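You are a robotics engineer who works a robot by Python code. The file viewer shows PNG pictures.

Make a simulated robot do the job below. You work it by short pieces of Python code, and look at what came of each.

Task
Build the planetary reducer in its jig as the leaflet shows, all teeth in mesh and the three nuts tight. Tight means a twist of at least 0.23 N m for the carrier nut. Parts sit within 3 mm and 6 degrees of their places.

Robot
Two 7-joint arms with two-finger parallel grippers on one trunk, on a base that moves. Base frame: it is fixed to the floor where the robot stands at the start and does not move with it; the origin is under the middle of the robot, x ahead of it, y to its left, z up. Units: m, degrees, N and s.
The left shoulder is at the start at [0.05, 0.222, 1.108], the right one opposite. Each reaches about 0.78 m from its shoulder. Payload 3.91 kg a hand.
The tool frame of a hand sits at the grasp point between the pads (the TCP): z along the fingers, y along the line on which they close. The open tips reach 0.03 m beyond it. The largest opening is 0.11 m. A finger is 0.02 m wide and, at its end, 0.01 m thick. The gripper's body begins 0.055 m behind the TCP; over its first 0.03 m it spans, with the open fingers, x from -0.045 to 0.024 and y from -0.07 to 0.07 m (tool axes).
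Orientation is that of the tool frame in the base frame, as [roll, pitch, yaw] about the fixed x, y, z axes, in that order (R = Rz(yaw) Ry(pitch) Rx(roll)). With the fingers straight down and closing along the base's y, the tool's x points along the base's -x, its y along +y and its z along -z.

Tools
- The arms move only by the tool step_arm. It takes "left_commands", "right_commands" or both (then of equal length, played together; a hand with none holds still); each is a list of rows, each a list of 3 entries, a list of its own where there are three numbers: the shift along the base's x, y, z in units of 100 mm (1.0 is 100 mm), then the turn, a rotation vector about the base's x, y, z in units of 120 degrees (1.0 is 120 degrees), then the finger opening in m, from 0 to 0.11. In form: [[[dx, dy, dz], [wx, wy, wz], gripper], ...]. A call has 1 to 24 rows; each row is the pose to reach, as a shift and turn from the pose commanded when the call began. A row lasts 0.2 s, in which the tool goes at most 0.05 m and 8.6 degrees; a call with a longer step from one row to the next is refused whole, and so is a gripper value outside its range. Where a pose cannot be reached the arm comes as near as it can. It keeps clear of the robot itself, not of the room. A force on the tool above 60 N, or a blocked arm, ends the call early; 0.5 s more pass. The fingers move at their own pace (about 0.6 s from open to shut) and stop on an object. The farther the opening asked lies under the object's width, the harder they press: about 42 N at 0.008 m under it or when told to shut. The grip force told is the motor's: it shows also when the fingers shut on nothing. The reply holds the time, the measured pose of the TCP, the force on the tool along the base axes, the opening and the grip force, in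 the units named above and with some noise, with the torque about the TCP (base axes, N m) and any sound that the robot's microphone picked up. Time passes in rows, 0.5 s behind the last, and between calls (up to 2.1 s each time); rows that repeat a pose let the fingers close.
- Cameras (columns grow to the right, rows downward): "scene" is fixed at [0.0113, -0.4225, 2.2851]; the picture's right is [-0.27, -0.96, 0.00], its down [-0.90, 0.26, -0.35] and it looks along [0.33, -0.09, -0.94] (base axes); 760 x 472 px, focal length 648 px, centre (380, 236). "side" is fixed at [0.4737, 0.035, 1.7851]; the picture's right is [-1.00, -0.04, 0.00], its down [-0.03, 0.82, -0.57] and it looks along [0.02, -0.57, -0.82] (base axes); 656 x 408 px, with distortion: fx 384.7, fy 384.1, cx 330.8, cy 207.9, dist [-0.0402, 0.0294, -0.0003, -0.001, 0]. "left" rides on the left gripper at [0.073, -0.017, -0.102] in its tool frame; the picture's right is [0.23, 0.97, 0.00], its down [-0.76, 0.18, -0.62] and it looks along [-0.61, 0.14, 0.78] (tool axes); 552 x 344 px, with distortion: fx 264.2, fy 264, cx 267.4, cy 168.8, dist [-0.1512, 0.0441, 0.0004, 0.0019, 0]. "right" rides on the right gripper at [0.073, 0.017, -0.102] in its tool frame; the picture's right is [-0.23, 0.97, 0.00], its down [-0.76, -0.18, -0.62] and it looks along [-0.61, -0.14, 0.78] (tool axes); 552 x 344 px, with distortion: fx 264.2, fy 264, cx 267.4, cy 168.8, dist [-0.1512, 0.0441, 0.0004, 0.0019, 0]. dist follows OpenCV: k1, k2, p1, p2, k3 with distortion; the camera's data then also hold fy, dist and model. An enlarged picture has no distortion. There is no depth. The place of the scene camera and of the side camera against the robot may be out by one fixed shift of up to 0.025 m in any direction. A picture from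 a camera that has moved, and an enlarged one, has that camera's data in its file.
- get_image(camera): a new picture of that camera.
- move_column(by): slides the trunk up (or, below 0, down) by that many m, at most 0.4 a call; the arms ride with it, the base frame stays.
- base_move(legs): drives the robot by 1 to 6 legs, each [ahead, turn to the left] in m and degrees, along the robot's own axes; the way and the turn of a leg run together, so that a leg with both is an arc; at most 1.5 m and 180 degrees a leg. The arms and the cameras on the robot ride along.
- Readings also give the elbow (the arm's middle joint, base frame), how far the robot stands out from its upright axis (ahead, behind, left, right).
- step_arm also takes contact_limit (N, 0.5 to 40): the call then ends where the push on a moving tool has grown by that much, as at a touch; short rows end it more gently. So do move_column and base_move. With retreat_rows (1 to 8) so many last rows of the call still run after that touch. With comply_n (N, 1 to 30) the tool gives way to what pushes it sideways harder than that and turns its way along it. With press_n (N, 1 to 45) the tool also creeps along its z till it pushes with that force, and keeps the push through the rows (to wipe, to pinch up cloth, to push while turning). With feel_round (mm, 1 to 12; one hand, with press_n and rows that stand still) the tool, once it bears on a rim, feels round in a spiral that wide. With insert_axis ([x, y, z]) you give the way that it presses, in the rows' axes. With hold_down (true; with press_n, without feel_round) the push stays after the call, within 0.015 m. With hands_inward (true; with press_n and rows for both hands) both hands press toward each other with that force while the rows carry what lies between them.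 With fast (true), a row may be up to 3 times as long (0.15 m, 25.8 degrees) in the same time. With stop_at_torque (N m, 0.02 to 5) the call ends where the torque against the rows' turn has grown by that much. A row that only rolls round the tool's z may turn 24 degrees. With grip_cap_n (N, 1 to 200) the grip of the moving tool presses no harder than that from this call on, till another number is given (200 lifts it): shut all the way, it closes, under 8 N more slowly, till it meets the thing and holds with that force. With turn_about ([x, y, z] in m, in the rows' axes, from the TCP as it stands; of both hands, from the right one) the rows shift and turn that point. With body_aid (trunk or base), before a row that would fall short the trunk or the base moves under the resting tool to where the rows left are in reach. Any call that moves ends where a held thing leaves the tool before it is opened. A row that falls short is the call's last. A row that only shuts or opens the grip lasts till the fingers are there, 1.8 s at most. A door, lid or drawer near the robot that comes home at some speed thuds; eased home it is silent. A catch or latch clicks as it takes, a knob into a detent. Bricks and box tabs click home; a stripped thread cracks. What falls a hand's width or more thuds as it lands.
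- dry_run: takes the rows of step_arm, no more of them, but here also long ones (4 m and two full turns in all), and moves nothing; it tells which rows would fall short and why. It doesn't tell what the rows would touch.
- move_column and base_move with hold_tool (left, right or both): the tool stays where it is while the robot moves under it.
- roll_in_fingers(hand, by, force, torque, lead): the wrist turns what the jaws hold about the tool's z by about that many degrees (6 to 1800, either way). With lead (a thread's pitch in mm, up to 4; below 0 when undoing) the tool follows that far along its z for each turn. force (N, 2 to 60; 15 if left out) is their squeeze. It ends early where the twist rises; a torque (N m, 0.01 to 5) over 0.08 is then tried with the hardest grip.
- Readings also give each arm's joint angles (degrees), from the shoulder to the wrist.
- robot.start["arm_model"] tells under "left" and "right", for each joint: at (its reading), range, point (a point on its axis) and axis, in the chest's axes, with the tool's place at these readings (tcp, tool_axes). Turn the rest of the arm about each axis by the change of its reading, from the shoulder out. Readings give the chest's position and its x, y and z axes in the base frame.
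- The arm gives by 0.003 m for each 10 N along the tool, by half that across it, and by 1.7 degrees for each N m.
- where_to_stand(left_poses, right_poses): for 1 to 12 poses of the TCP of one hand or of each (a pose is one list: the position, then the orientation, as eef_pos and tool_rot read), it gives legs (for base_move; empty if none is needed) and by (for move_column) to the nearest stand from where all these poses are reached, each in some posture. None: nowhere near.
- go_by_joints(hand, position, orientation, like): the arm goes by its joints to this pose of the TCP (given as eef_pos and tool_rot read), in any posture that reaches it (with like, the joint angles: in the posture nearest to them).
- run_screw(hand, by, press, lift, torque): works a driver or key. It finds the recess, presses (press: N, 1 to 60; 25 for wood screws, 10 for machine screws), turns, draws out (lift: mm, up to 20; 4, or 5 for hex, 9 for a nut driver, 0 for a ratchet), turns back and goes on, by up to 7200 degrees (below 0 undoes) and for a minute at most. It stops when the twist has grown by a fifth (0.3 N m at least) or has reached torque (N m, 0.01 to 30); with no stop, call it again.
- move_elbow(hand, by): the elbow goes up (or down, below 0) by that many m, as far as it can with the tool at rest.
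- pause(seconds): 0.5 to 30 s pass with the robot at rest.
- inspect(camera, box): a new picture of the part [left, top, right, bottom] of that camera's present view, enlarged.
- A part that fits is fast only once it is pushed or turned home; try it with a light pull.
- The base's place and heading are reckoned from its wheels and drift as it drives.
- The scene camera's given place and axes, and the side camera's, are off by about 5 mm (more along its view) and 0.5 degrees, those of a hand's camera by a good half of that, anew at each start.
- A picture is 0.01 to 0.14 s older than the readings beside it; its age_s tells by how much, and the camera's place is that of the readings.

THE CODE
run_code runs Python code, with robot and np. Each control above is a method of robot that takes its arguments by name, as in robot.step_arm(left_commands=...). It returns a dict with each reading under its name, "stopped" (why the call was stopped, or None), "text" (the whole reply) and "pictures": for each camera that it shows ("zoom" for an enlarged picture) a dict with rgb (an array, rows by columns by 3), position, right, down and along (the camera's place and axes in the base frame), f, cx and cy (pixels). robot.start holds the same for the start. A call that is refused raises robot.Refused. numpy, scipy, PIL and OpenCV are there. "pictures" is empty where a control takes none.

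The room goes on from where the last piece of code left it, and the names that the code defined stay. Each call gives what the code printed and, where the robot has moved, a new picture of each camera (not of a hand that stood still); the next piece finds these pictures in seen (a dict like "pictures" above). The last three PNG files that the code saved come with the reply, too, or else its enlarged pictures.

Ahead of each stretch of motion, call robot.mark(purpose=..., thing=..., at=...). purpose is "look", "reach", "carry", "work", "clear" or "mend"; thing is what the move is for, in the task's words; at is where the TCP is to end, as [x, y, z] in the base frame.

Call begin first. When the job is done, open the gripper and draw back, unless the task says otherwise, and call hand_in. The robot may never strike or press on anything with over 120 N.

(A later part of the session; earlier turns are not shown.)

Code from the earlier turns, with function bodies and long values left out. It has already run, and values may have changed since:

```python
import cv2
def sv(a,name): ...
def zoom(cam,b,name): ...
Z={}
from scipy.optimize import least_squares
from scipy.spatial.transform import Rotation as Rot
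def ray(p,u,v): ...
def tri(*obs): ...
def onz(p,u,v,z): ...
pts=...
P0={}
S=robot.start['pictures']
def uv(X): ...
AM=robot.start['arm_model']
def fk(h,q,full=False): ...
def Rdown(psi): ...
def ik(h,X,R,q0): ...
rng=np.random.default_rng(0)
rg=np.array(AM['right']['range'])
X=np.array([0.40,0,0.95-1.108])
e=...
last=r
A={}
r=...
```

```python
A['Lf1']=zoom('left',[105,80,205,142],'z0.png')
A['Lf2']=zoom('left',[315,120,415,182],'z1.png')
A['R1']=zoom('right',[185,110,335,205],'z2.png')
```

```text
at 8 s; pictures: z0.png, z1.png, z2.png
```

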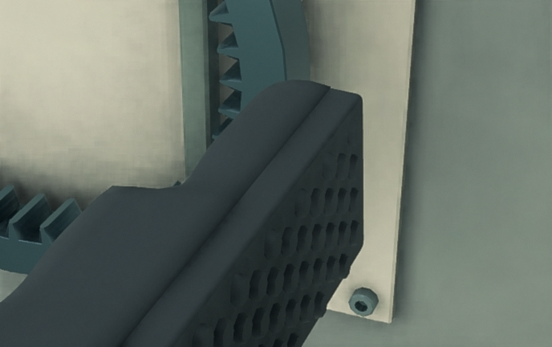

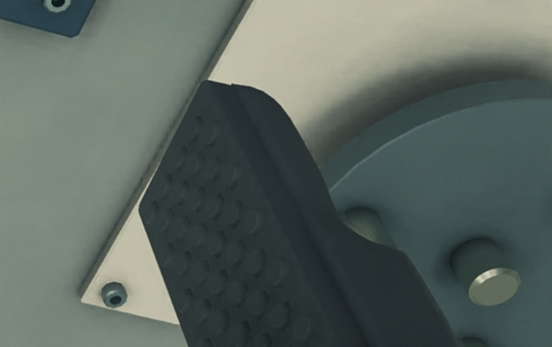

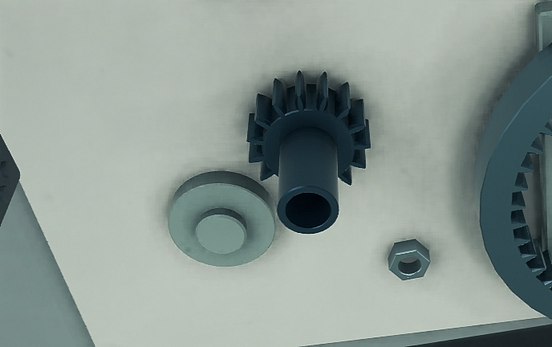

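```python
A['Rf1']=zoom('right',[125,120,225,182],'z0.png')
A['Rf2']=zoom('right',[340,78,440,140],'z1.png')
A['R2']=zoom('right',[185,0,345,100],'z2.png')
```

```text
at 8 s; pictures: z0.png, z1.png, z2.png
```

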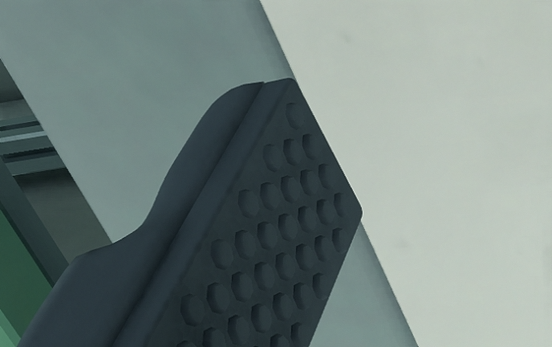

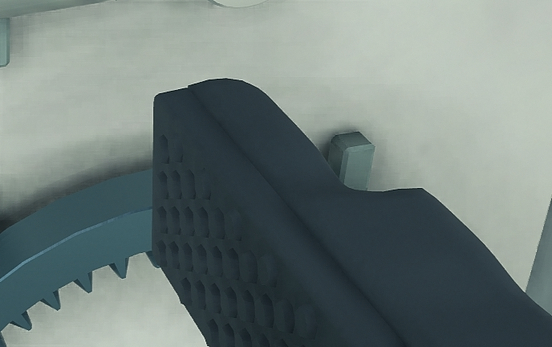

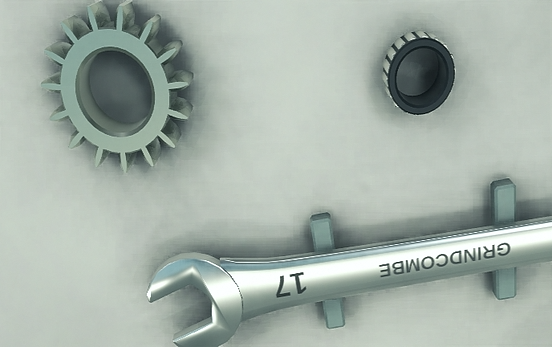

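```python
def orth(M):
    u,s,vt=np.linalg.svd(M);return u@vt
def mount(h):
    s=-1 if h=='left' else 1
    az=np.radians(13.08)*s; el=np.arccos(0.7818)
    al=np.array([-np.sin(el)*np.cos(az),-np.sin(el)*np.sin(az),np.cos(el)])
    rt=np.array([-np.sin(az),np.cos(az),0]);dn=np.cross(al,rt)
    return np.array([0.075*np.cos(az),0.075*np.sin(az),-0.102]),np.c_[rt,dn,al]
MNT={h:mount(h) for h in ['left','right']}
def rawRC(p):
    if '_R' not in p: p['_R']=orth(np.c_[p['right'],p['down'],p['along']])
    return p['_R'],np.array(p['position'],float)
def handpose(p,h):
    R,C=rawRC(p);t,M=MNT[h];Rt=R@M.T;return C-Rt@t,Rt
CAL={c:np.zeros(6) for c in ['scene','side','left','right']}
for k in Z: Z[k]['cam']='scene' if k in 'abcde' else 'side'
for k in A: A[k]['cam']='left' if k[0]=='L' else 'right'
def RC(p,cal=None):
    cal=cal or CAL;R,C=rawRC(p);d=cal[p['cam']]
    return R@Rot.from_rotvec(d[3:]).as_matrix(),C+R@d[:3]
def proj(p,X,cal=None):
    R,C=RC(p,cal);Y=(np.atleast_2d(X)-C)@R
    x=Y[:,0]/Y[:,2];y=Y[:,1]/Y[:,2]
    if 'dist' in p:
        k1,k2,p1,p2,k3=p['dist'];r2=x*x+y*y;g=1+k1*r2+k2*r2*r2
        x,y=x*g+2*p1*x*y+p2*(r2+2*x*x),y*g+p1*(r2+2*y*y)+2*p2*x*y
    return np.c_[p['cx']+p['f']*x,p['cy']+p.get('fy',p['f'])*y]
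def rays(p,uvs,cal=None):
    R,C=RC(p,cal);uvs=np.atleast_2d(np.array(uvs,float))
    if 'dist' in p:
        K=np.array([[p['f'],0,p['cx']],[0,p['fy'],p['cy']],[0,0,1]])
        xy=cv2.undistortPointsIter(uvs[:,None,:],K,np.array(p['dist']),None,None,(3,100,1e-10))[:,0]
    else: xy=(uvs-[p['cx'],p['cy']])/p['f']
    D=np.c_[xy,np.ones(len(xy))]@R.T
    return C,D/np.linalg.norm(D,axis=1)[:,None]
def ray(p,u,v):
    C,D=rays(p,[[u,v]]);return C,D[0]
def onz(p,u,v,z):
    o,d=ray(p,u,v);return o+d*(z-o[2])/d[2]
PIC={**Z,**A}
obs={k:list(v) for k,v in pts.items() if k not in ('w5','car_p1b','ring','peg3','cov_boss')}
add=dict(post3=('L1',167,33),post2=('L1',131,202),post1=('L1',231,301),post6=('L1',367,271),post5=('L1',435,125),jig_c=('L1',276,150),
 car_c=('L2',91,221),car_p3=('L2',181,211),cov_h1=('L2',345,186),cov_h2=('L2',219,200),cov_h3=('L2',310,109),peg2=('L2',410,114),peg1=('L2',279,238),brgL2=('L2',210,276),nut1=('L2',176,58),
 w1=('L3',214,149),w2=('L3',308,183),w3=('L3',397,215),gearL=('L3',474,269),sun=('R1',308,209),nut3=('R1',409,261),gearR2=('R2',115,90),brgR=('R2',421,76))
for k,v in add.items(): obs[k].append(v)
obs['car_c'].append(('Lf2',494,286))
FING=[('Lf1',362.5,95,0.01,-1),('Lf1',364,246,-0.01,-1),('Lf2',205,79,0.01,1),('Lf2',138,209,-0.01,1),('Rf1',293,77,0.01,-1),('Rf1',363,214,-0.01,-1),('Rf2',153.5,94,0.01,1),('Rf2',152,255,-0.01,1)]
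def fingres(cal):
    out=[]
    for k,u,v,x,s in FING:
        p=PIC[k];T,R=handpose(p,p['cam']);out+=list(proj(p,T+R@np.array([x,s*0.055,0.03]),cal)[0]-[u,v])
    return np.array(out)
print(fingres(CAL))
names=list(obs);cams=['scene','side','left','right']
def unpack(x): return {c:x[6*i:6*i+6] for i,c in enumerate(cams)},x[24:].reshape(-1,3)
def res(x):
    cal,X=unpack(x);o=[]
    for n,Xi in zip(names,X):
        for k,u,v in obs[n]: o+=list(proj(PIC[k],Xi,cal)[0]-[u,v])
    o+=list(fingres(cal)/3)
    for c in cams:
        s=(0.03,0.03) if c in('scene','side') else (0.003,0.005)
        o+=list(cal[c][:3]/s[0])+list(cal[c][3:]/s[1])
    return np.array(o)
x0=np.r_[np.zeros(24),np.concatenate([P0[n]-[0.005,0.002,0.027] for n in names])]
s=least_squares(res,x0,loss='soft_l1',x_scale=0.001)
cal,X=unpack(s.x);print(np.sqrt(np.mean(s.fun**2)),fingres(cal))
for c in cams: print(c,cal[c][:3]*1000,np.degrees(cal[c][3:]))
CAL.update(cal);P1=dict(zip(names,X))
for n in names: print(n,P1[n])
for h,k in (('left','L1'),('right','R1')): print(handpose(A[k],h))
```

```text
[ 11.0505  -9.6678  10.0062   3.9221  49.5557  -2.2335  41.8677   8.5069 -21.3252   0.2346 -16.8954   3.4883 -26.0275   2.0335 -24.9828   5.496 ]
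0.5896030225799885 [ 0.2843 -1.8963 -0.0949  4.8393  0.6228 -3.4021 -0.9414  2.4284 -1.2436 -2.0317  2.2948  1.5932  0.1689 -1.9898 -0.8387  2.4655]
scene [10.4429  2.932  19.8908] [-0.3896  0.3093  0.7643]
side [ 2.0753  1.5373 17.5276] [-0.1104  0.6585  0.0814]
left [ 3.0727  1.0446 -5.9963] [0.0302 0.1213 0.0478]
right [-2.2072 -0.2761  0.6295] [-0.177  -0.0998  0.0251]
car_c [ 0.7032 -0.4438  0.9335]
car_p1 [ 0.7481 -0.4408  0.9609]
car_p2 [ 0.6843 -0.4843  0.9612]
car_p3 [ 0.6786 -0.4074  0.9614]
cov_h1 [ 0.728  -0.2586  0.902 ]
cov_h2 [ 0.7323 -0.3358  0.8958]
cov_h3 [ 0.6633 -0.3005  0.8968]
peg1 [ 0.7777 -0.2811  0.895 ]
peg2 [ 0.6792 -0.2342  0.8961]
jig_c [ 0.4835 -0.6137  0.9146]
post1 [ 0.5531 -0.6471  0.9293]
post2 [ 0.49   -0.6902  0.9296]
post3 [ 0.4213 -0.6573  0.9299]
post4 [ 0.4156 -0.581   0.9303]
post5 [ 0.4786 -0.538   0.9307]
post6 [ 0.5475 -0.5707  0.9296]
jcorner [ 0.6139 -0.5675  0.8907]
jcorner2 [ 0.5293 -0.745   0.8898]
jcorner3 [ 0.353  -0.6604  0.8912]
jcorner4 [ 0.4379 -0.4824  0.8889]
w1 [ 0.5116 -0.4121  0.9006]
w2 [ 0.5392 -0.3546  0.9008]
w3 [ 0.5666 -0.2973  0.9012]
w7 [ 0.5387 -0.2136  0.9015]
nut1 [ 0.6148 -0.391   0.8917]
gearL [ 0.6083 -0.2413  0.9072]
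brgL1 [ 0.5794 -0.1694  0.9065]
brgL2 [ 0.8006 -0.3288  0.9045]
sun [ 0.3721 -1.0093  0.9457]
nut3 [ 0.4567 -1.0129  0.8945]
gearR1 [ 0.282  -0.7853  0.9081]
gearR2 [ 0.2013 -0.9591  0.9073]
brgR [ 0.2578 -0.8737  0.9053]
trayRc [ 0.5998 -0.8345  0.8844]
(array([ 0.4678, -0.65  ,  1.1653]), array([[-0.9237,  0.3831, -0.0009],
       [ 0.3831,  0.9237, -0.0012],
       [ 0.0004, -0.0014, -1.    ]]))
(array([ 0.2587, -0.9271,  1.1155]), array([[-0.9243,  0.3816,  0.0007],
       [ 0.3816,  0.9243,  0.0014],
       [-0.0001,  0.0016, -1.    ]]))
at 8 s; pictures: none, as the robot has not moved
```

```python
from scipy.ndimage import map_coordinates, gaussian_filter
def circ(c,r,th,n=None):
    P=np.c_[np.cos(th),np.sin(th),0*th]*r
    if n is not None:
        n=np.array(n)/np.linalg.norm(n);ax=np.cross([0,0,1],n);sa=np.linalg.norm(ax)
        if sa>1e-9: P=Rot.from_rotvec(ax/sa*np.arcsin(sa)).apply(P)
    return np.array(c)+P
def imf(p):
    if '_f' not in p: p['_f']=np.stack([gaussian_filter(np.sqrt(p['rgb'][...,i].astype(float))*16,0.8) for i in range(3)],-1)
    return p['_f']
def edges_along(p,uv0,nr,k,thr=2.0,pol=0):
    I=imf(p);s=np.arange(-k-1,k+1.01,0.25)
    Q=uv0[:,None,:]+nr[:,None,:]*s[None,:,None]
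    ok=(Q[...,0].min(1)>1)&(Q[...,1].min(1)>1)&(Q[...,0].max(1)<I.shape[1]-2)&(Q[...,1].max(1)<I.shape[0]-2)
    v=np.stack([map_coordinates(I[...,i],[Q[...,1]-0.5,Q[...,0]-0.5],order=1,mode='nearest') for i in range(3)],-1)
    d=(v[:,4:]-v[:,:-4]);g=np.linalg.norm(d,axis=2)/np.sqrt(3);ss=s[2:-2]
    if pol: g=g*(np.sign(d.sum(2))==pol)
    g2=g*np.exp(-0.5*(ss/(1.2*k))**2)
    j=g2.argmax(1);out=[];idx=[]
    for i in range(len(j)):
        jj=j[i]
        if not ok[i] or jj<2 or jj>len(ss)-3 or g[i,jj]<thr: continue
        a,b=max(jj-4,0),min(jj+5,len(ss));w=np.clip(g[i,a:b]-0.6*g[i,jj],0,None)
        out.append(uv0[i]+nr[i]*(w@ss[a:b]/w.sum()));idx.append(i)
    return np.array(out).reshape(-1,2),np.array(idx,int)
def cedges(p,c,r,k,n=None,N=90,arc=None,pol=0,thr=2.0):
    th=np.linspace(0,2*np.pi,N,endpoint=False)
    if arc is not None:   # arc=(centre relative to direction toward the camera, half width) in degrees
        C=RC(p)[1];t0=np.arctan2(C[1]-c[1],C[0]-c[0])
        th=t0+np.concatenate([np.radians(np.linspace(a-w,a+w,max(8,int(N*w/180)))) for a,w in np.atleast_2d(arc)])
    a=proj(p,circ(c,r,th,n));b=proj(p,circ(c,r,th+1e-3,n));t=b-a;t/=np.linalg.norm(t,axis=1)[:,None]
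    nr=np.c_[t[:,1],-t[:,0]];cc=proj(p,c)[0];nr*=np.sign(((a-cc)*nr).sum(1))[:,None]
    return edges_along(p,a,nr,k,thr,pol)[0]
def cres(p,E,c,r,n=None,cal=None):
    C,D=rays(p,E,cal);n=np.array([0,0,1.]) if n is None else np.array(n)/np.linalg.norm(n)
    t=((np.array(c)-C)@n)/(D@n);X=C+D*t[:,None];d=X-c;rr=np.linalg.norm(d,axis=1);e=d/rr[:,None]
    tg=np.cross(n,e);m=np.cross(D,tg);m/=np.linalg.norm(m,axis=1)[:,None]
    return (rr-r)*np.abs((m*e).sum(1))/t*p['f']
def fitc(views,c,r,fix='',ks=(6,3,2),n=None,arc=None,pol=0,thr=2.0):
    x=np.r_[c,r].astype(float);free=[i for i,a in enumerate('xyzr') if a not in fix]
    for k in ks:
        Es=[(p,cedges(p,x[:3],x[3],k,n,arc=arc,pol=pol,thr=thr)) for p in views];Es=[(p,E) for p,E in Es if len(E)>5]
        def f(y):
            z=x.copy();z[free]=y;return np.concatenate([cres(p,E,z[:3],z[3],n) for p,E in Es])
        s=least_squares(f,x[free],loss='cauchy',f_scale=max(0.4,k/5),x_scale=1e-3);x[free]=s.x
    inl=np.abs(s.fun)<1
    return dict(c=x[:3],r=x[3],rms=float(np.sqrt(np.mean(s.fun[inl]**2))),n=int(inl.sum()),N=len(inl),E=Es,nrm=n)
def pr(name,f): print(name,f['c'],'d=%.2f'%(f['r']*2000),'rms %.2f'%f['rms'],f['n'],f['N'])
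def draw(p,cs,name=None,sc=1.5,pts=()):
    im=cv2.resize(p['rgb'],None,fx=sc,fy=sc,interpolation=cv2.INTER_CUBIC)
    for f in cs:
        c,r,n=(f['c'],f['r'],f.get('nrm')) if isinstance(f,dict) else (f[0],f[1],f[2] if len(f)>2 else None)
        for q in proj(p,circ(c,r,np.linspace(0,2*np.pi,48,endpoint=False),n)): 
            if np.abs(q).max()<5000: cv2.circle(im,(int(round((q[0]*sc-0.5)*16)),int(round((q[1]*sc-0.5)*16))),12,(255,0,0),-1,cv2.LINE_AA,4)
    for X in pts:
        q=proj(p,X)[0];cv2.circle(im,(int(round((q[0]*sc-0.5)*16)),int(round((q[1]*sc-0.5)*16))),24,(0,255,255),-1,cv2.LINE_AA,4)
    if name: sv(im,name)
    return im
F={}
def go(name,vs,c,r,**k):
    F[name]=fitc([PIC[v] for v in vs],c,r,**k);pr(name,F[name])
go('hub',['c','i','L1'],P1['jig_c'],0.04,ks=(10,4,2))
for i in range(1,7): go('post%d'%i,['c','i']+(['L1'] if i!=4 else []),P1['post%d'%i],0.006)
for w,vs in dict(w1=['b','h','L3'],w2=['b','h','L3'],w3=['b','h','L3'],w7=['b','k']).items():
    go(w,vs,P1[w]-[0,0,0.001],0.0175)
    go(w+'in',vs,P1[w]-[0,0,0.001],0.0088,ks=(2,2,2),pol=1)
    go(w+'peg',vs,P1[w],0.0073,ks=(2,2,2),pol=-1)
go('disc',['a','g'],P1['car_c']-[0,0,0.014],0.06,ks=(10,4,2))
go('cpin',['a','g','L2','Lf2'],P1['car_c'],0.0066,ks=(3,2,2))
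for i in (1,2,3): go('stud%d'%i,['a','g'],P1['car_p%d'%i],0.004,ks=(3,2,2))
draw(PIC['a'],F.values(),'z0.png');draw(PIC['h'],F.values(),'z1.png');draw(PIC['L1'],F.values(),'z2.png',2);
```

```text
hub [ 0.484  -0.6139  0.9152] d=87.44 rms 0.41 229 261
post1 [ 0.5527 -0.647   0.9294] d=13.07 rms 0.41 216 270
post2 [ 0.4901 -0.6904  0.9292] d=13.02 rms 0.44 204 258
post3 [ 0.4211 -0.6573  0.9299] d=13.07 rms 0.42 266 270
post4 [ 0.4152 -0.581   0.9306] d=13.14 rms 0.24 180 180
post5 [ 0.4784 -0.5378  0.9304] d=13.18 rms 0.39 270 270
post6 [ 0.5472 -0.5708  0.9298] d=13.11 rms 0.38 230 270
w1 [ 0.5115 -0.4123  0.8991] d=33.09 rms 0.46 257 270
w1in [ 0.5115 -0.4121  0.8992] d=17.59 rms 0.28 258 262
w1peg [ 0.5114 -0.4121  0.9003] d=14.66 rms 0.35 269 270
w2 [ 0.539  -0.3549  0.899 ] d=33.02 rms 0.38 245 255
w2in [ 0.539  -0.3548  0.8992] d=17.56 rms 0.21 246 251
w2peg [ 0.5389 -0.3548  0.9004] d=14.67 rms 0.34 265 270
w3 [ 0.5666 -0.2976  0.8991] d=33.06 rms 0.41 245 253
w3in [ 0.5666 -0.2974  0.8992] d=17.58 rms 0.17 243 245
w3peg [ 0.5665 -0.2974  0.9005] d=14.70 rms 0.37 270 270
w7 [ 0.5384 -0.2135  0.9005] d=33.14 rms 0.38 160 180
w7in [ 0.5386 -0.2135  0.8998] d=17.64 rms 0.13 180 180
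w7peg [ 0.5386 -0.2136  0.9011] d=14.81 rms 0.25 180 180
disc [ 0.703  -0.4437  0.9162] d=120.32 rms 0.49 151 172
cpin [ 0.7038 -0.4446  0.9328] d=13.10 rms 0.39 194 271
stud1 [ 0.7483 -0.4407  0.9613] d=7.31 rms 0.16 146 146
stud2 [ 0.6845 -0.4844  0.9617] d=7.52 rms 0.21 164 175
stud3 [ 0.6787 -0.4072  0.9621] d=7.54 rms 0.13 173 180
at 8 s; pictures: z0.png, z1.png, z2.png
```

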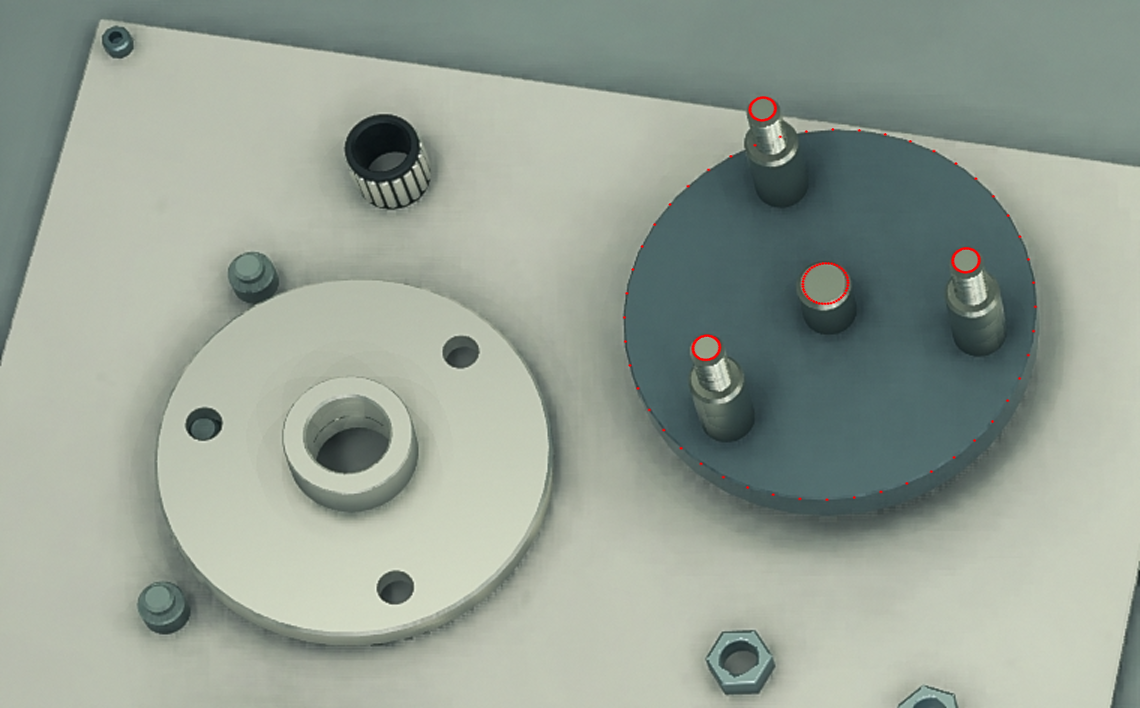

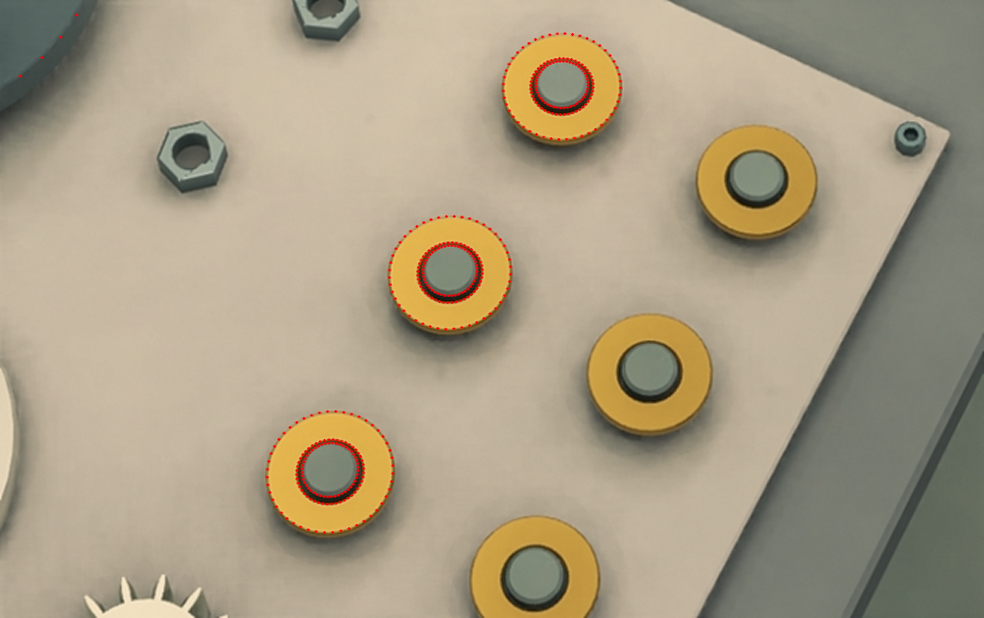

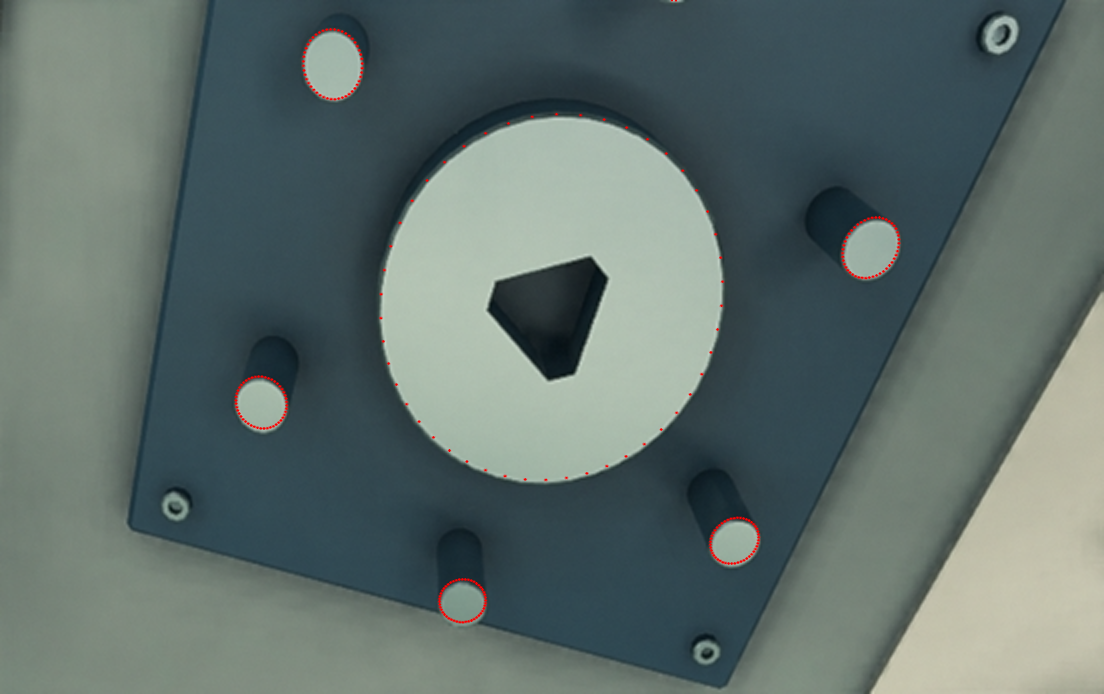

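```python
for g,vs in dict(gearL=['b','k','j','L3'],gearR1=['e','f'],gearR2=['e','f','R2']).items():
    go(g,vs,P1[g],0.0135,ks=(4,3,2),pol=1)
for g,vs in dict(brgL1=['b','k'],brgL2=['a','j'],brgR=['e','l','R2']).items():
    go(g,vs,P1[g],0.012,ks=(3,2,2),pol=1)
go('sun',['d','l','R1'],P1['sun'],0.008,ks=(3,2,2),pol=1)
for h in (1,2,3): go('cov_h%d'%h,['a','j','L2'],P1['cov_h%d'%h],0.0055,ks=(3,2,2),pol=1)
H=np.array([F['cov_h%d'%h]['c'] for h in (1,2,3)]);ncov=np.cross(H[1]-H[0],H[2]-H[0]);ncov*=np.sign(ncov[2])/np.linalg.norm(ncov);print(ncov,H.mean(0),np.linalg.norm(H-H.mean(0),axis=1))
go('cov',['a','j','L2'],H.mean(0),0.057,n=ncov,ks=(6,3,2),arc=(180,80))
go('covboss',['a','j','L2'],H.mean(0)+ncov*0.012,0.0185,n=ncov,ks=(6,3,2))
go('covbore',['a','j','L2'],H.mean(0)+ncov*0.012,0.0125,n=ncov,ks=(6,3,2))
X,e=tri((PIC['d'],237,221),(PIC['l'],196,258));print(X)
go('ring',['d','l'],X,0.083,ks=(8,4,2),arc=(180,100))
draw(PIC['j'],F.values(),'z0.png',1.7);draw(PIC['l'],F.values(),'z1.png',1.7);draw(PIC['e'],F.values(),'z2.png',1.5);
```

```text
gearL [ 0.6086 -0.2414  0.906 ] d=26.50 rms 0.18 321 342
gearR1 [ 0.2816 -0.7853  0.9065] d=26.44 rms 0.28 168 176
gearR2 [ 0.2014 -0.9605  0.9041] d=26.54 rms 0.39 157 249
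brgL1 [ 0.5794 -0.1685  0.9054] d=22.35 rms 0.34 176 180
brgL2 [ 0.801  -0.3286  0.9029] d=22.66 rms 0.38 180 180
brgR [ 0.2573 -0.8733  0.9056] d=22.56 rms 0.46 177 240
sun [ 0.3713 -1.0093  0.9456] d=16.47 rms 0.38 189 222
cov_h1 [ 0.728  -0.2586  0.9014] d=10.57 rms 0.34 270 270
cov_h2 [ 0.7321 -0.3357  0.8961] d=10.59 rms 0.41 259 270
cov_h3 [ 0.6633 -0.3007  0.8963] d=10.58 rms 0.32 270 270
[-0.0335 -0.0697  0.997 ] [ 0.7078 -0.2983  0.8979] [0.0447 0.0446 0.0446]
cov [ 0.7076 -0.2982  0.8984] d=112.78 rms 0.35 115 119
covboss [ 0.7074 -0.2994  0.9111] d=36.60 rms 0.32 235 270
covbore [ 0.7075 -0.2994  0.9117] d=25.36 rms 0.33 244 265
[ 0.4722 -0.8951  0.9111]
ring [ 0.4715 -0.8938  0.9145] d=166.42 rms 0.28 99 100
at 8 s; pictures: z0.png, z1.png, z2.png
```

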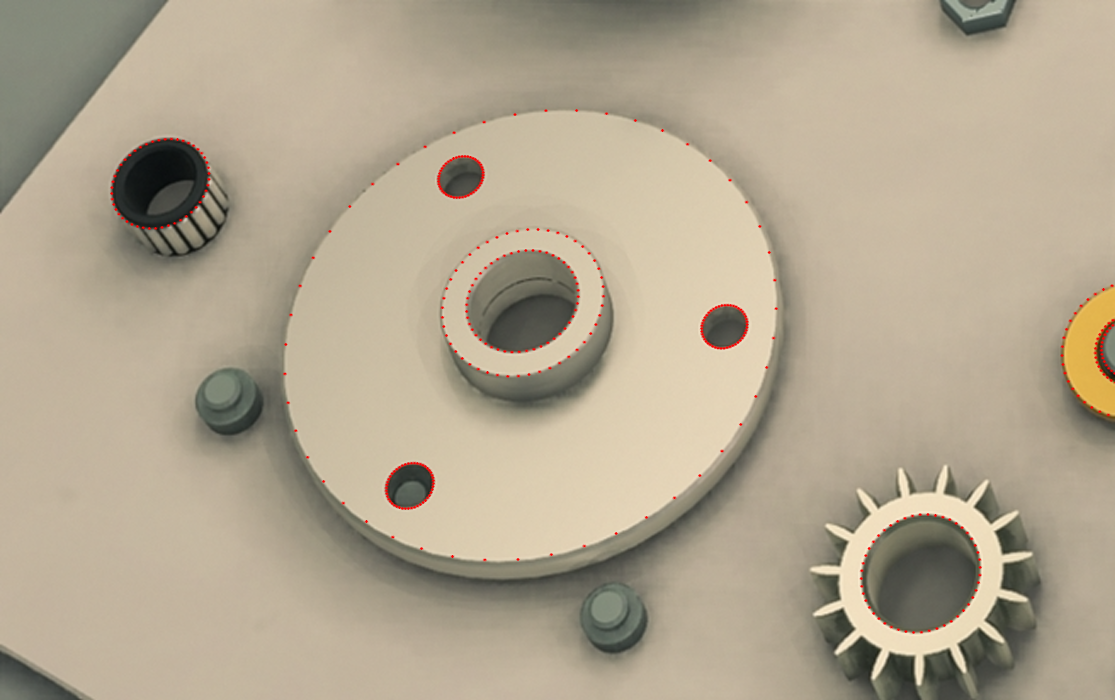

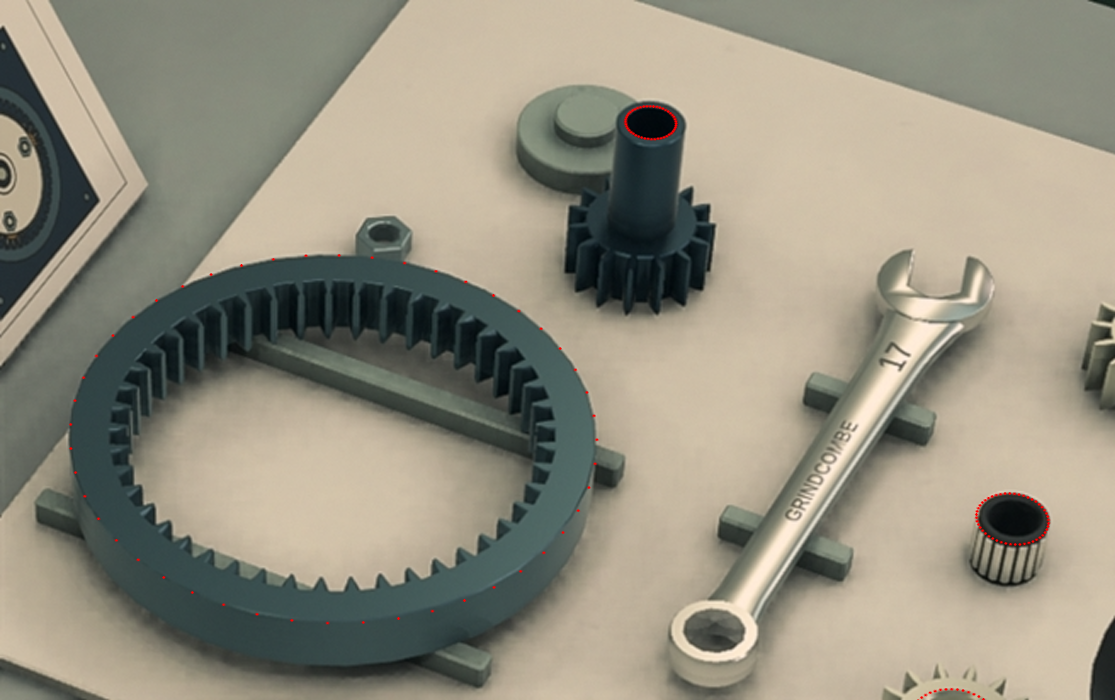

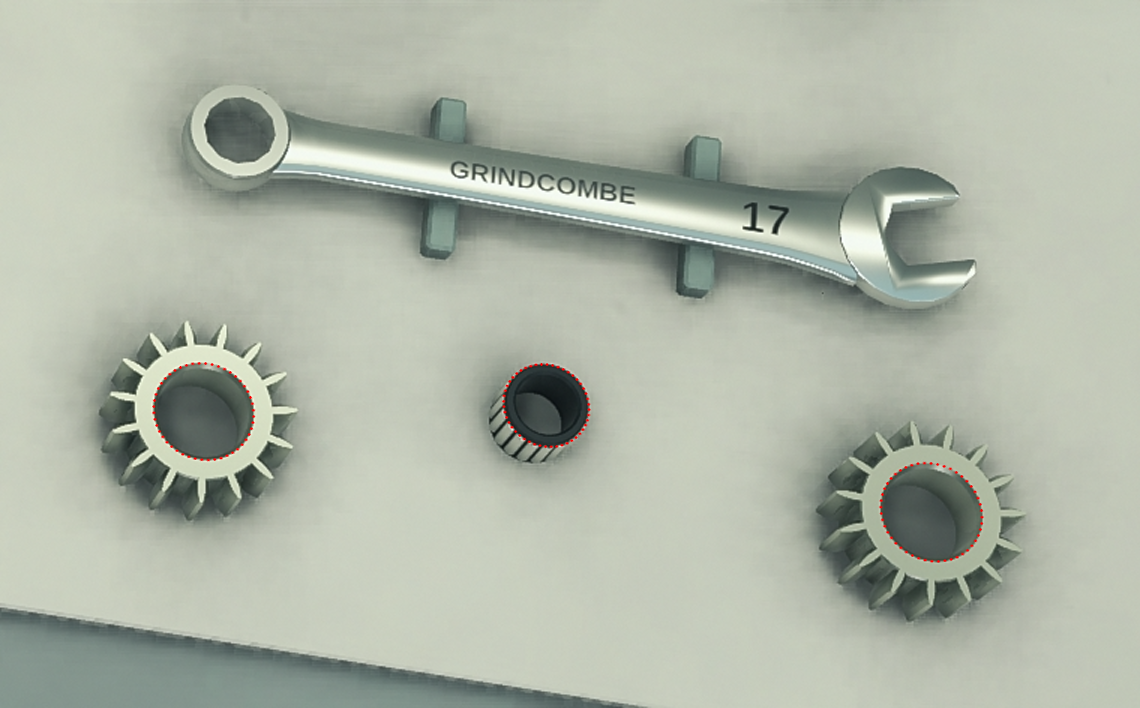

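```python
def totool(p,X):
    T,R=handpose(p,p['cam']);return (np.array(X)-T)@R
def ontoolx(p,u,v,x):
    T,R=handpose(p,p['cam']);o,d=ray(p,u,v);o=(o-T)@R;d=d@R;return o+d*(x-o[0])/d[0]
for q in [(232,84),(262,92),(292,130),(338,215),(365,240),(405,252),(456,346)]: print(ontoolx(A['Lf2'],*q,0.01)*1000)
for q in [(330,86),(290,81),(260,95),(185,182),(110,186),(0,303)]: print(ontoolx(A['Lf1'],*q,0.01)*1000)
GR={'left':0.11,'right':0.11}
def pose(h):
    p=robot.get_image(camera=h)['pictures'][h];return handpose(p,h)
def psi_of(R): return np.degrees(np.arctan2(-R[1,0],-R[0,0]))
def tilt_of(R): return np.degrees(R[:2,2])
def curve(P,rad):
    P=[np.array(p,float) for p in P];out=[P[0]]
    for i in range(1,len(P)-1):
        a,b,c=P[i-1],P[i],P[i+1];r=rad[i-1] if hasattr(rad,'__len__') else rad
        la,lc=np.linalg.norm(b-a),np.linalg.norm(c-b)
        ra=min(r,la*(1 if i==1 else .5));rc=min(r*1.5,lc*(1 if i==len(P)-2 else .5))
        s=b+(a-b)/max(la,1e-9)*ra;e=b+(c-b)/max(lc,1e-9)*rc
        for t in np.linspace(0,1,20): out.append((1-t)**2*s+2*t*(1-t)*b+t*t*e)
    out.append(P[-1]);out=np.array(out);L=np.r_[0,np.cumsum(np.linalg.norm(np.diff(out,axis=0),axis=1))]
    return out,L
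def ss(x): x=np.clip(x,0,1);return x*x*(3-2*x)
def plan(h,wps,R1=None,grip=None,rad=0.04,v=0.042,turn=(0,1),gw=(0,0.8),nmin=3,start=None,n=None,w=7.5):
    T,R=start or pose(h);C,L=curve([T]+list(wps),rad)
    rv=np.zeros(3) if R1 is None else Rot.from_matrix(R1@R.T).as_rotvec()
    g0=GR[h];g1=g0 if grip is None else grip
    n=n or max(nmin,int(np.ceil(L[-1]*1.571/v)))
    while True:
        t=np.arange(1,n+1)/n;s=(1-np.cos(np.pi*t))/2
        X=np.stack([np.interp(s*L[-1],L+np.arange(len(L))*1e-12,C[:,i]) for i in range(3)],1)
        k=ss((t-turn[0])/(turn[1]-turn[0]))
        if np.degrees(np.linalg.norm(rv))*np.diff(np.r_[0,k]).max()<=w: break
        n+=1
    g=g0+(g1-g0)*ss((t-gw[0])/(gw[1]-gw[0]))
    return [[list(map(float,(X[i]-T)*10)),list(map(float,np.degrees(rv)*k[i]/120)),float(g[i])] for i in range(n)]
def rep(r,h):
    T,R=pose(h)
    print(h,'t',r.get('clock'),'stop:',r['stopped'],'TCP',T,'psi %.2f'%psi_of(R),'tilt',tilt_of(R).round(2),'F',r[h+'_ft_force'],'M',r[h+'_wrist_torque'],'w',r[h+'_width'],'g',r[h+'_gripper_force'],'q',np.round(r[h+'_joint angles']))
    known=('clock','left_','right_','trunk','robot x','stands','chest')
    for l in r['text'].split('\n'):
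        if l and not l.startswith(known): print('   >',l)
def run(h,rows,quiet=False,**k):
    global last
    while rows:
        part,rows=rows[:24],rows[24:]
        r=robot.step_arm(**{h+'_commands':part},**k);GR[h]=part[-1][2];last=r
        if r['stopped']: break
        if rows:
            d0=np.array(part[-1][0]);R0=Rot.from_rotvec(np.radians(np.array(part[-1][1])*120))
            rows=[[list(map(float,np.array(a)-d0)),list(map(float,np.degrees((Rot.from_rotvec(np.radians(np.array(b)*120))*R0.inv()).as_rotvec())/120)),g] for a,b,g in rows]
    if not quiet: rep(r,h)
    return r
CAR=np.mean([F['stud%d'%i]['c'] for i in (1,2,3)],0);print(CAR)
rows=plan('left',[[0.67,-0.475,1.07],[CAR[0],CAR[1],1.005]],Rdown(4.3),grip=0.036,rad=0.08)
print(len(rows));print(robot.dry_run(left_commands=rows)['text'])
```

```text
[10.     58.1002 29.2867]
[10.     61.7467 28.8701]
[10.     62.9213 21.1515]
[10.     62.5624  4.9755]
[10.     64.1414  1.2155]
[10.     68.2587  0.4449]
[ 10.      67.4734 -13.9118]
[ 10.     -58.501   30.0347]
[ 10.     -62.4516  29.202 ]
[ 10.     -63.9518  24.5028]
[ 10.     -63.5807   4.0722]
[ 10.     -68.8063   0.8141]
[ 10.     -68.3112 -19.4467]
[ 0.7038 -0.4441  0.9617]
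14
every row is in reach
at 8 s; pictures: scene, side
```

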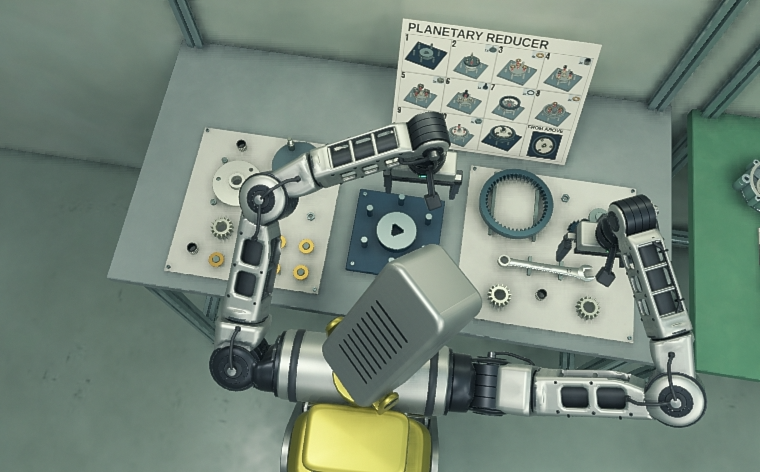

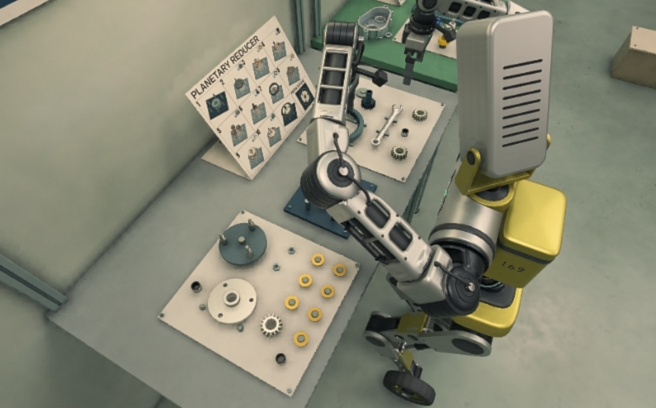

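```python
cnt=[0]
def snap(cam,box,name=None,key=None):
    p=robot.inspect(camera=cam,box=[float(b) for b in box])['pictures']['zoom'];p['cam']=cam
    cnt[0]+=1;key=key or 'v%d'%cnt[0];p['key']=key;PIC[key]=p
    if name: sv(p['rgb'],name)
    return p
def full(cam):
    p=robot.get_image(camera=cam)['pictures'][cam];p['cam']=cam;return p
def look(cam,Xs,m=0.01,name=None,key=None):
    p=full(cam);Xs=np.atleast_2d(Xs)
    Q=proj(p,np.concatenate([circ(X,m,np.linspace(0,6.28,12)) for X in Xs]));lo,hi=Q.min(0),Q.max(0)
    H,W=p['rgb'].shape[:2];c=(lo+hi)/2;w=max(hi[0]-lo[0],(hi[1]-lo[1])*W/H,W/6.0);w=min(w,W);hh=w*H/W
    c=np.clip(c,[w/2,hh/2],[W-w/2,H-hh/2])
    return snap(cam,[c[0]-w/2,c[1]-hh/2,c[0]+w/2,c[1]+hh/2],name,key)
look('left',F['hub']['c'],0.045,'z0.png','hubL')
robot.mark(purpose='reach',thing='carrier',at=[float(CAR[0]),float(CAR[1]),0.949])
r=run('left',rows)
p=look('left',[F['stud%d'%i]['c'] for i in (1,2,3)]+[F['cpin']['c']],0.012,None,'car1');draw(p,F.values(),'z1.png',2);
```

```text
left t 11.4 stop: None TCP [ 0.7032 -0.4396  1.0038] psi 4.41 tilt [-0.2   0.21] F [-0.4, 0.2, -0.2] M [0.0, -0.02, -0.01] w 0.036 g 0.1 q [ 107.   34. -102.   73.  -76.   92. -115.]
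   > left joints allow a turn about the tool's z of: [50.0, -300.0]
at 11 s; pictures: scene, left, side, z0.png, z1.png
```

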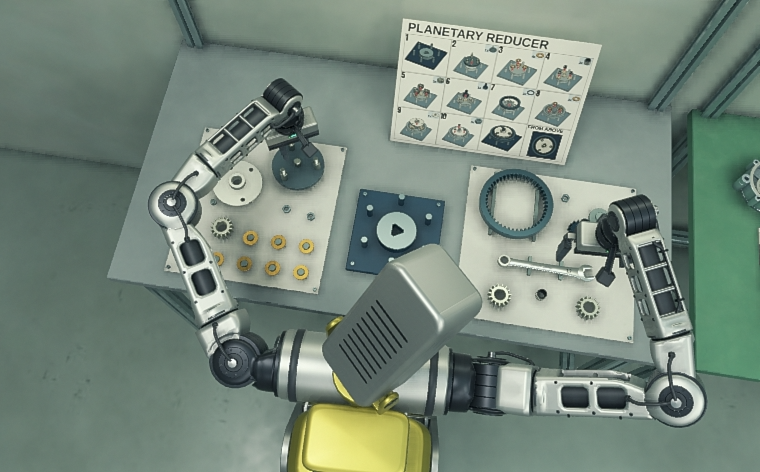

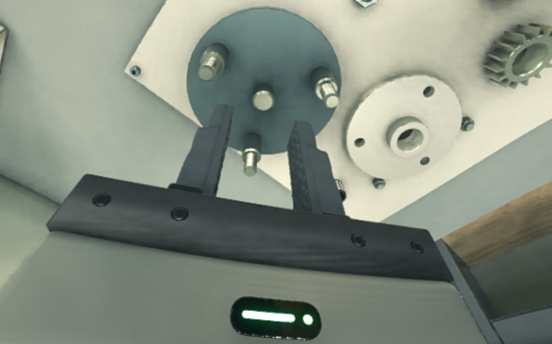

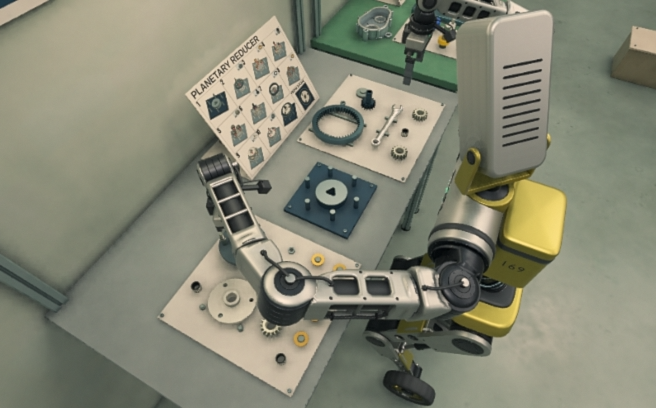

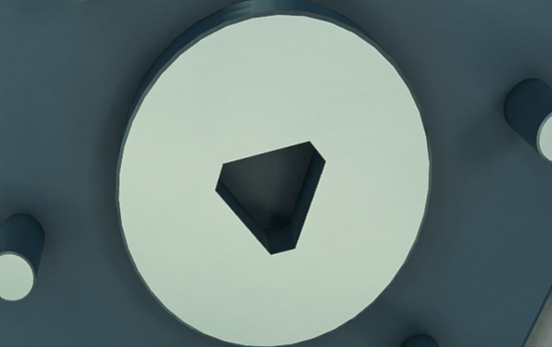

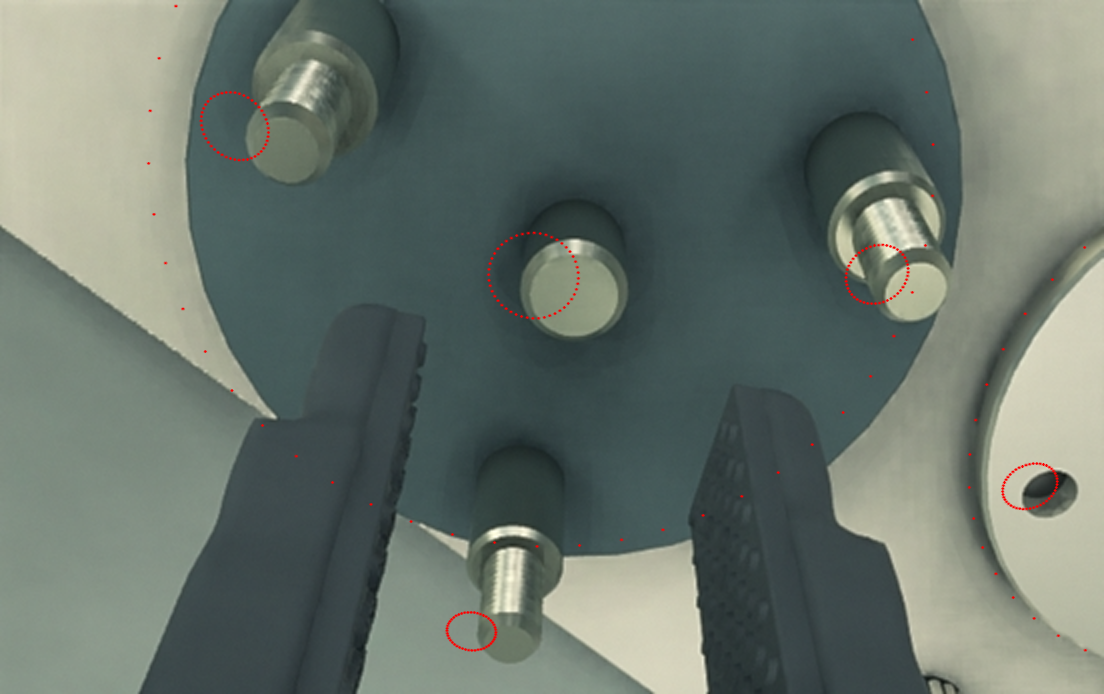

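```python
print(last['text'])
print({a:b for a,b in last['pictures']['left'].items() if a not in('rgb',)} if 'left' in last['pictures'] else last['pictures'].keys())
print(pose('left'),pose('right'))
p=snap('left',[335,60,490,185],None,'cov1');draw(p,F.values(),'z0.png',2)
p=snap('right',[185,110,335,205],None,'R1b');draw(p,F.values(),'z1.png',2)
print(np.abs(p['rgb'].astype(int)-A['R1']['rgb']).mean(),p['position'],A['R1']['position'],p['along'],A['R1']['along'])
g=lambda a:cv2.cvtColor(a,cv2.COLOR_RGB2GRAY).astype(np.float32)
print(cv2.phaseCorrelate(g(p['rgb']),g(A['R1']['rgb'])))
draw(A['R1'],F.values(),'z2.png',2);
```

```text
clock: 11.4
left_eef_pos: [0.7032, -0.4411, 1.0062]
left_tool_rot: [179.8, -0.1, -175.6]
left_ft_force: [-0.4, 0.2, -0.2]
left_wrist_torque: [0.0, -0.02, -0.01]
left_width: 0.036
left_gripper_force: 0.1
left_joint angles: [107.1, 34.0, -102.1, 73.0, -75.8, 92.1, -115.4]
left_elbow: [0.545, -0.2025, 1.1812]
right_eef_pos: [0.2592, -0.9269, 1.116]
right_tool_rot: [-180.0, -0.1, 157.6]
right_ft_force: [1.1, 0.1, 0.3]
right_wrist_torque: [0.01, -0.03, 0.06]
right_width: 0.1101
right_gripper_force: 0.1
right_joint angles: [10.1, 112.5, 12.7, 108.1, 119.2, -103.6, 22.1]
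right_elbow: [-0.0195, -0.9108, 1.2266]
left joints allow a turn about the tool's z of: [50.0, -300.0]
trunk travel left (down, up): [-0.35, 0.132]
robot x, y, heading: [0.1264, -0.4341, -22.5]
stands out: [0.585, 0.293, 0.441, 0.565]
chest position: [0.1265, -0.4322, 1.1087]
chest axes: [[0.924, -0.3825, 0.0], [0.3825, 0.924, 0.0001], [0.0, -0.0001, 1.0]]
dict_keys([])
(array([ 0.7032, -0.4396,  1.0038]), array([[-0.997 , -0.0769, -0.0035],
       [-0.0769,  0.997 ,  0.0036],
       [ 0.0032,  0.0039, -1.    ]])) (array([ 0.2591, -0.927 ,  1.1155]), array([[-0.9245,  0.3812,  0.0007],
       [ 0.3812,  0.9245,  0.0014],
       [-0.0001,  0.0015, -1.    ]]))
3.3050508847401465 [ 0.198  -0.8836  1.2175] [ 0.1976 -0.8837  1.2175] [ 0.5082 -0.3609 -0.782 ] [ 0.5081 -0.3611 -0.782 ]
((0.6502835866827468, 0.20388232990396205), 0.9680102942902364)
at 11 s; pictures: z0.png, z1.png, z2.png
```

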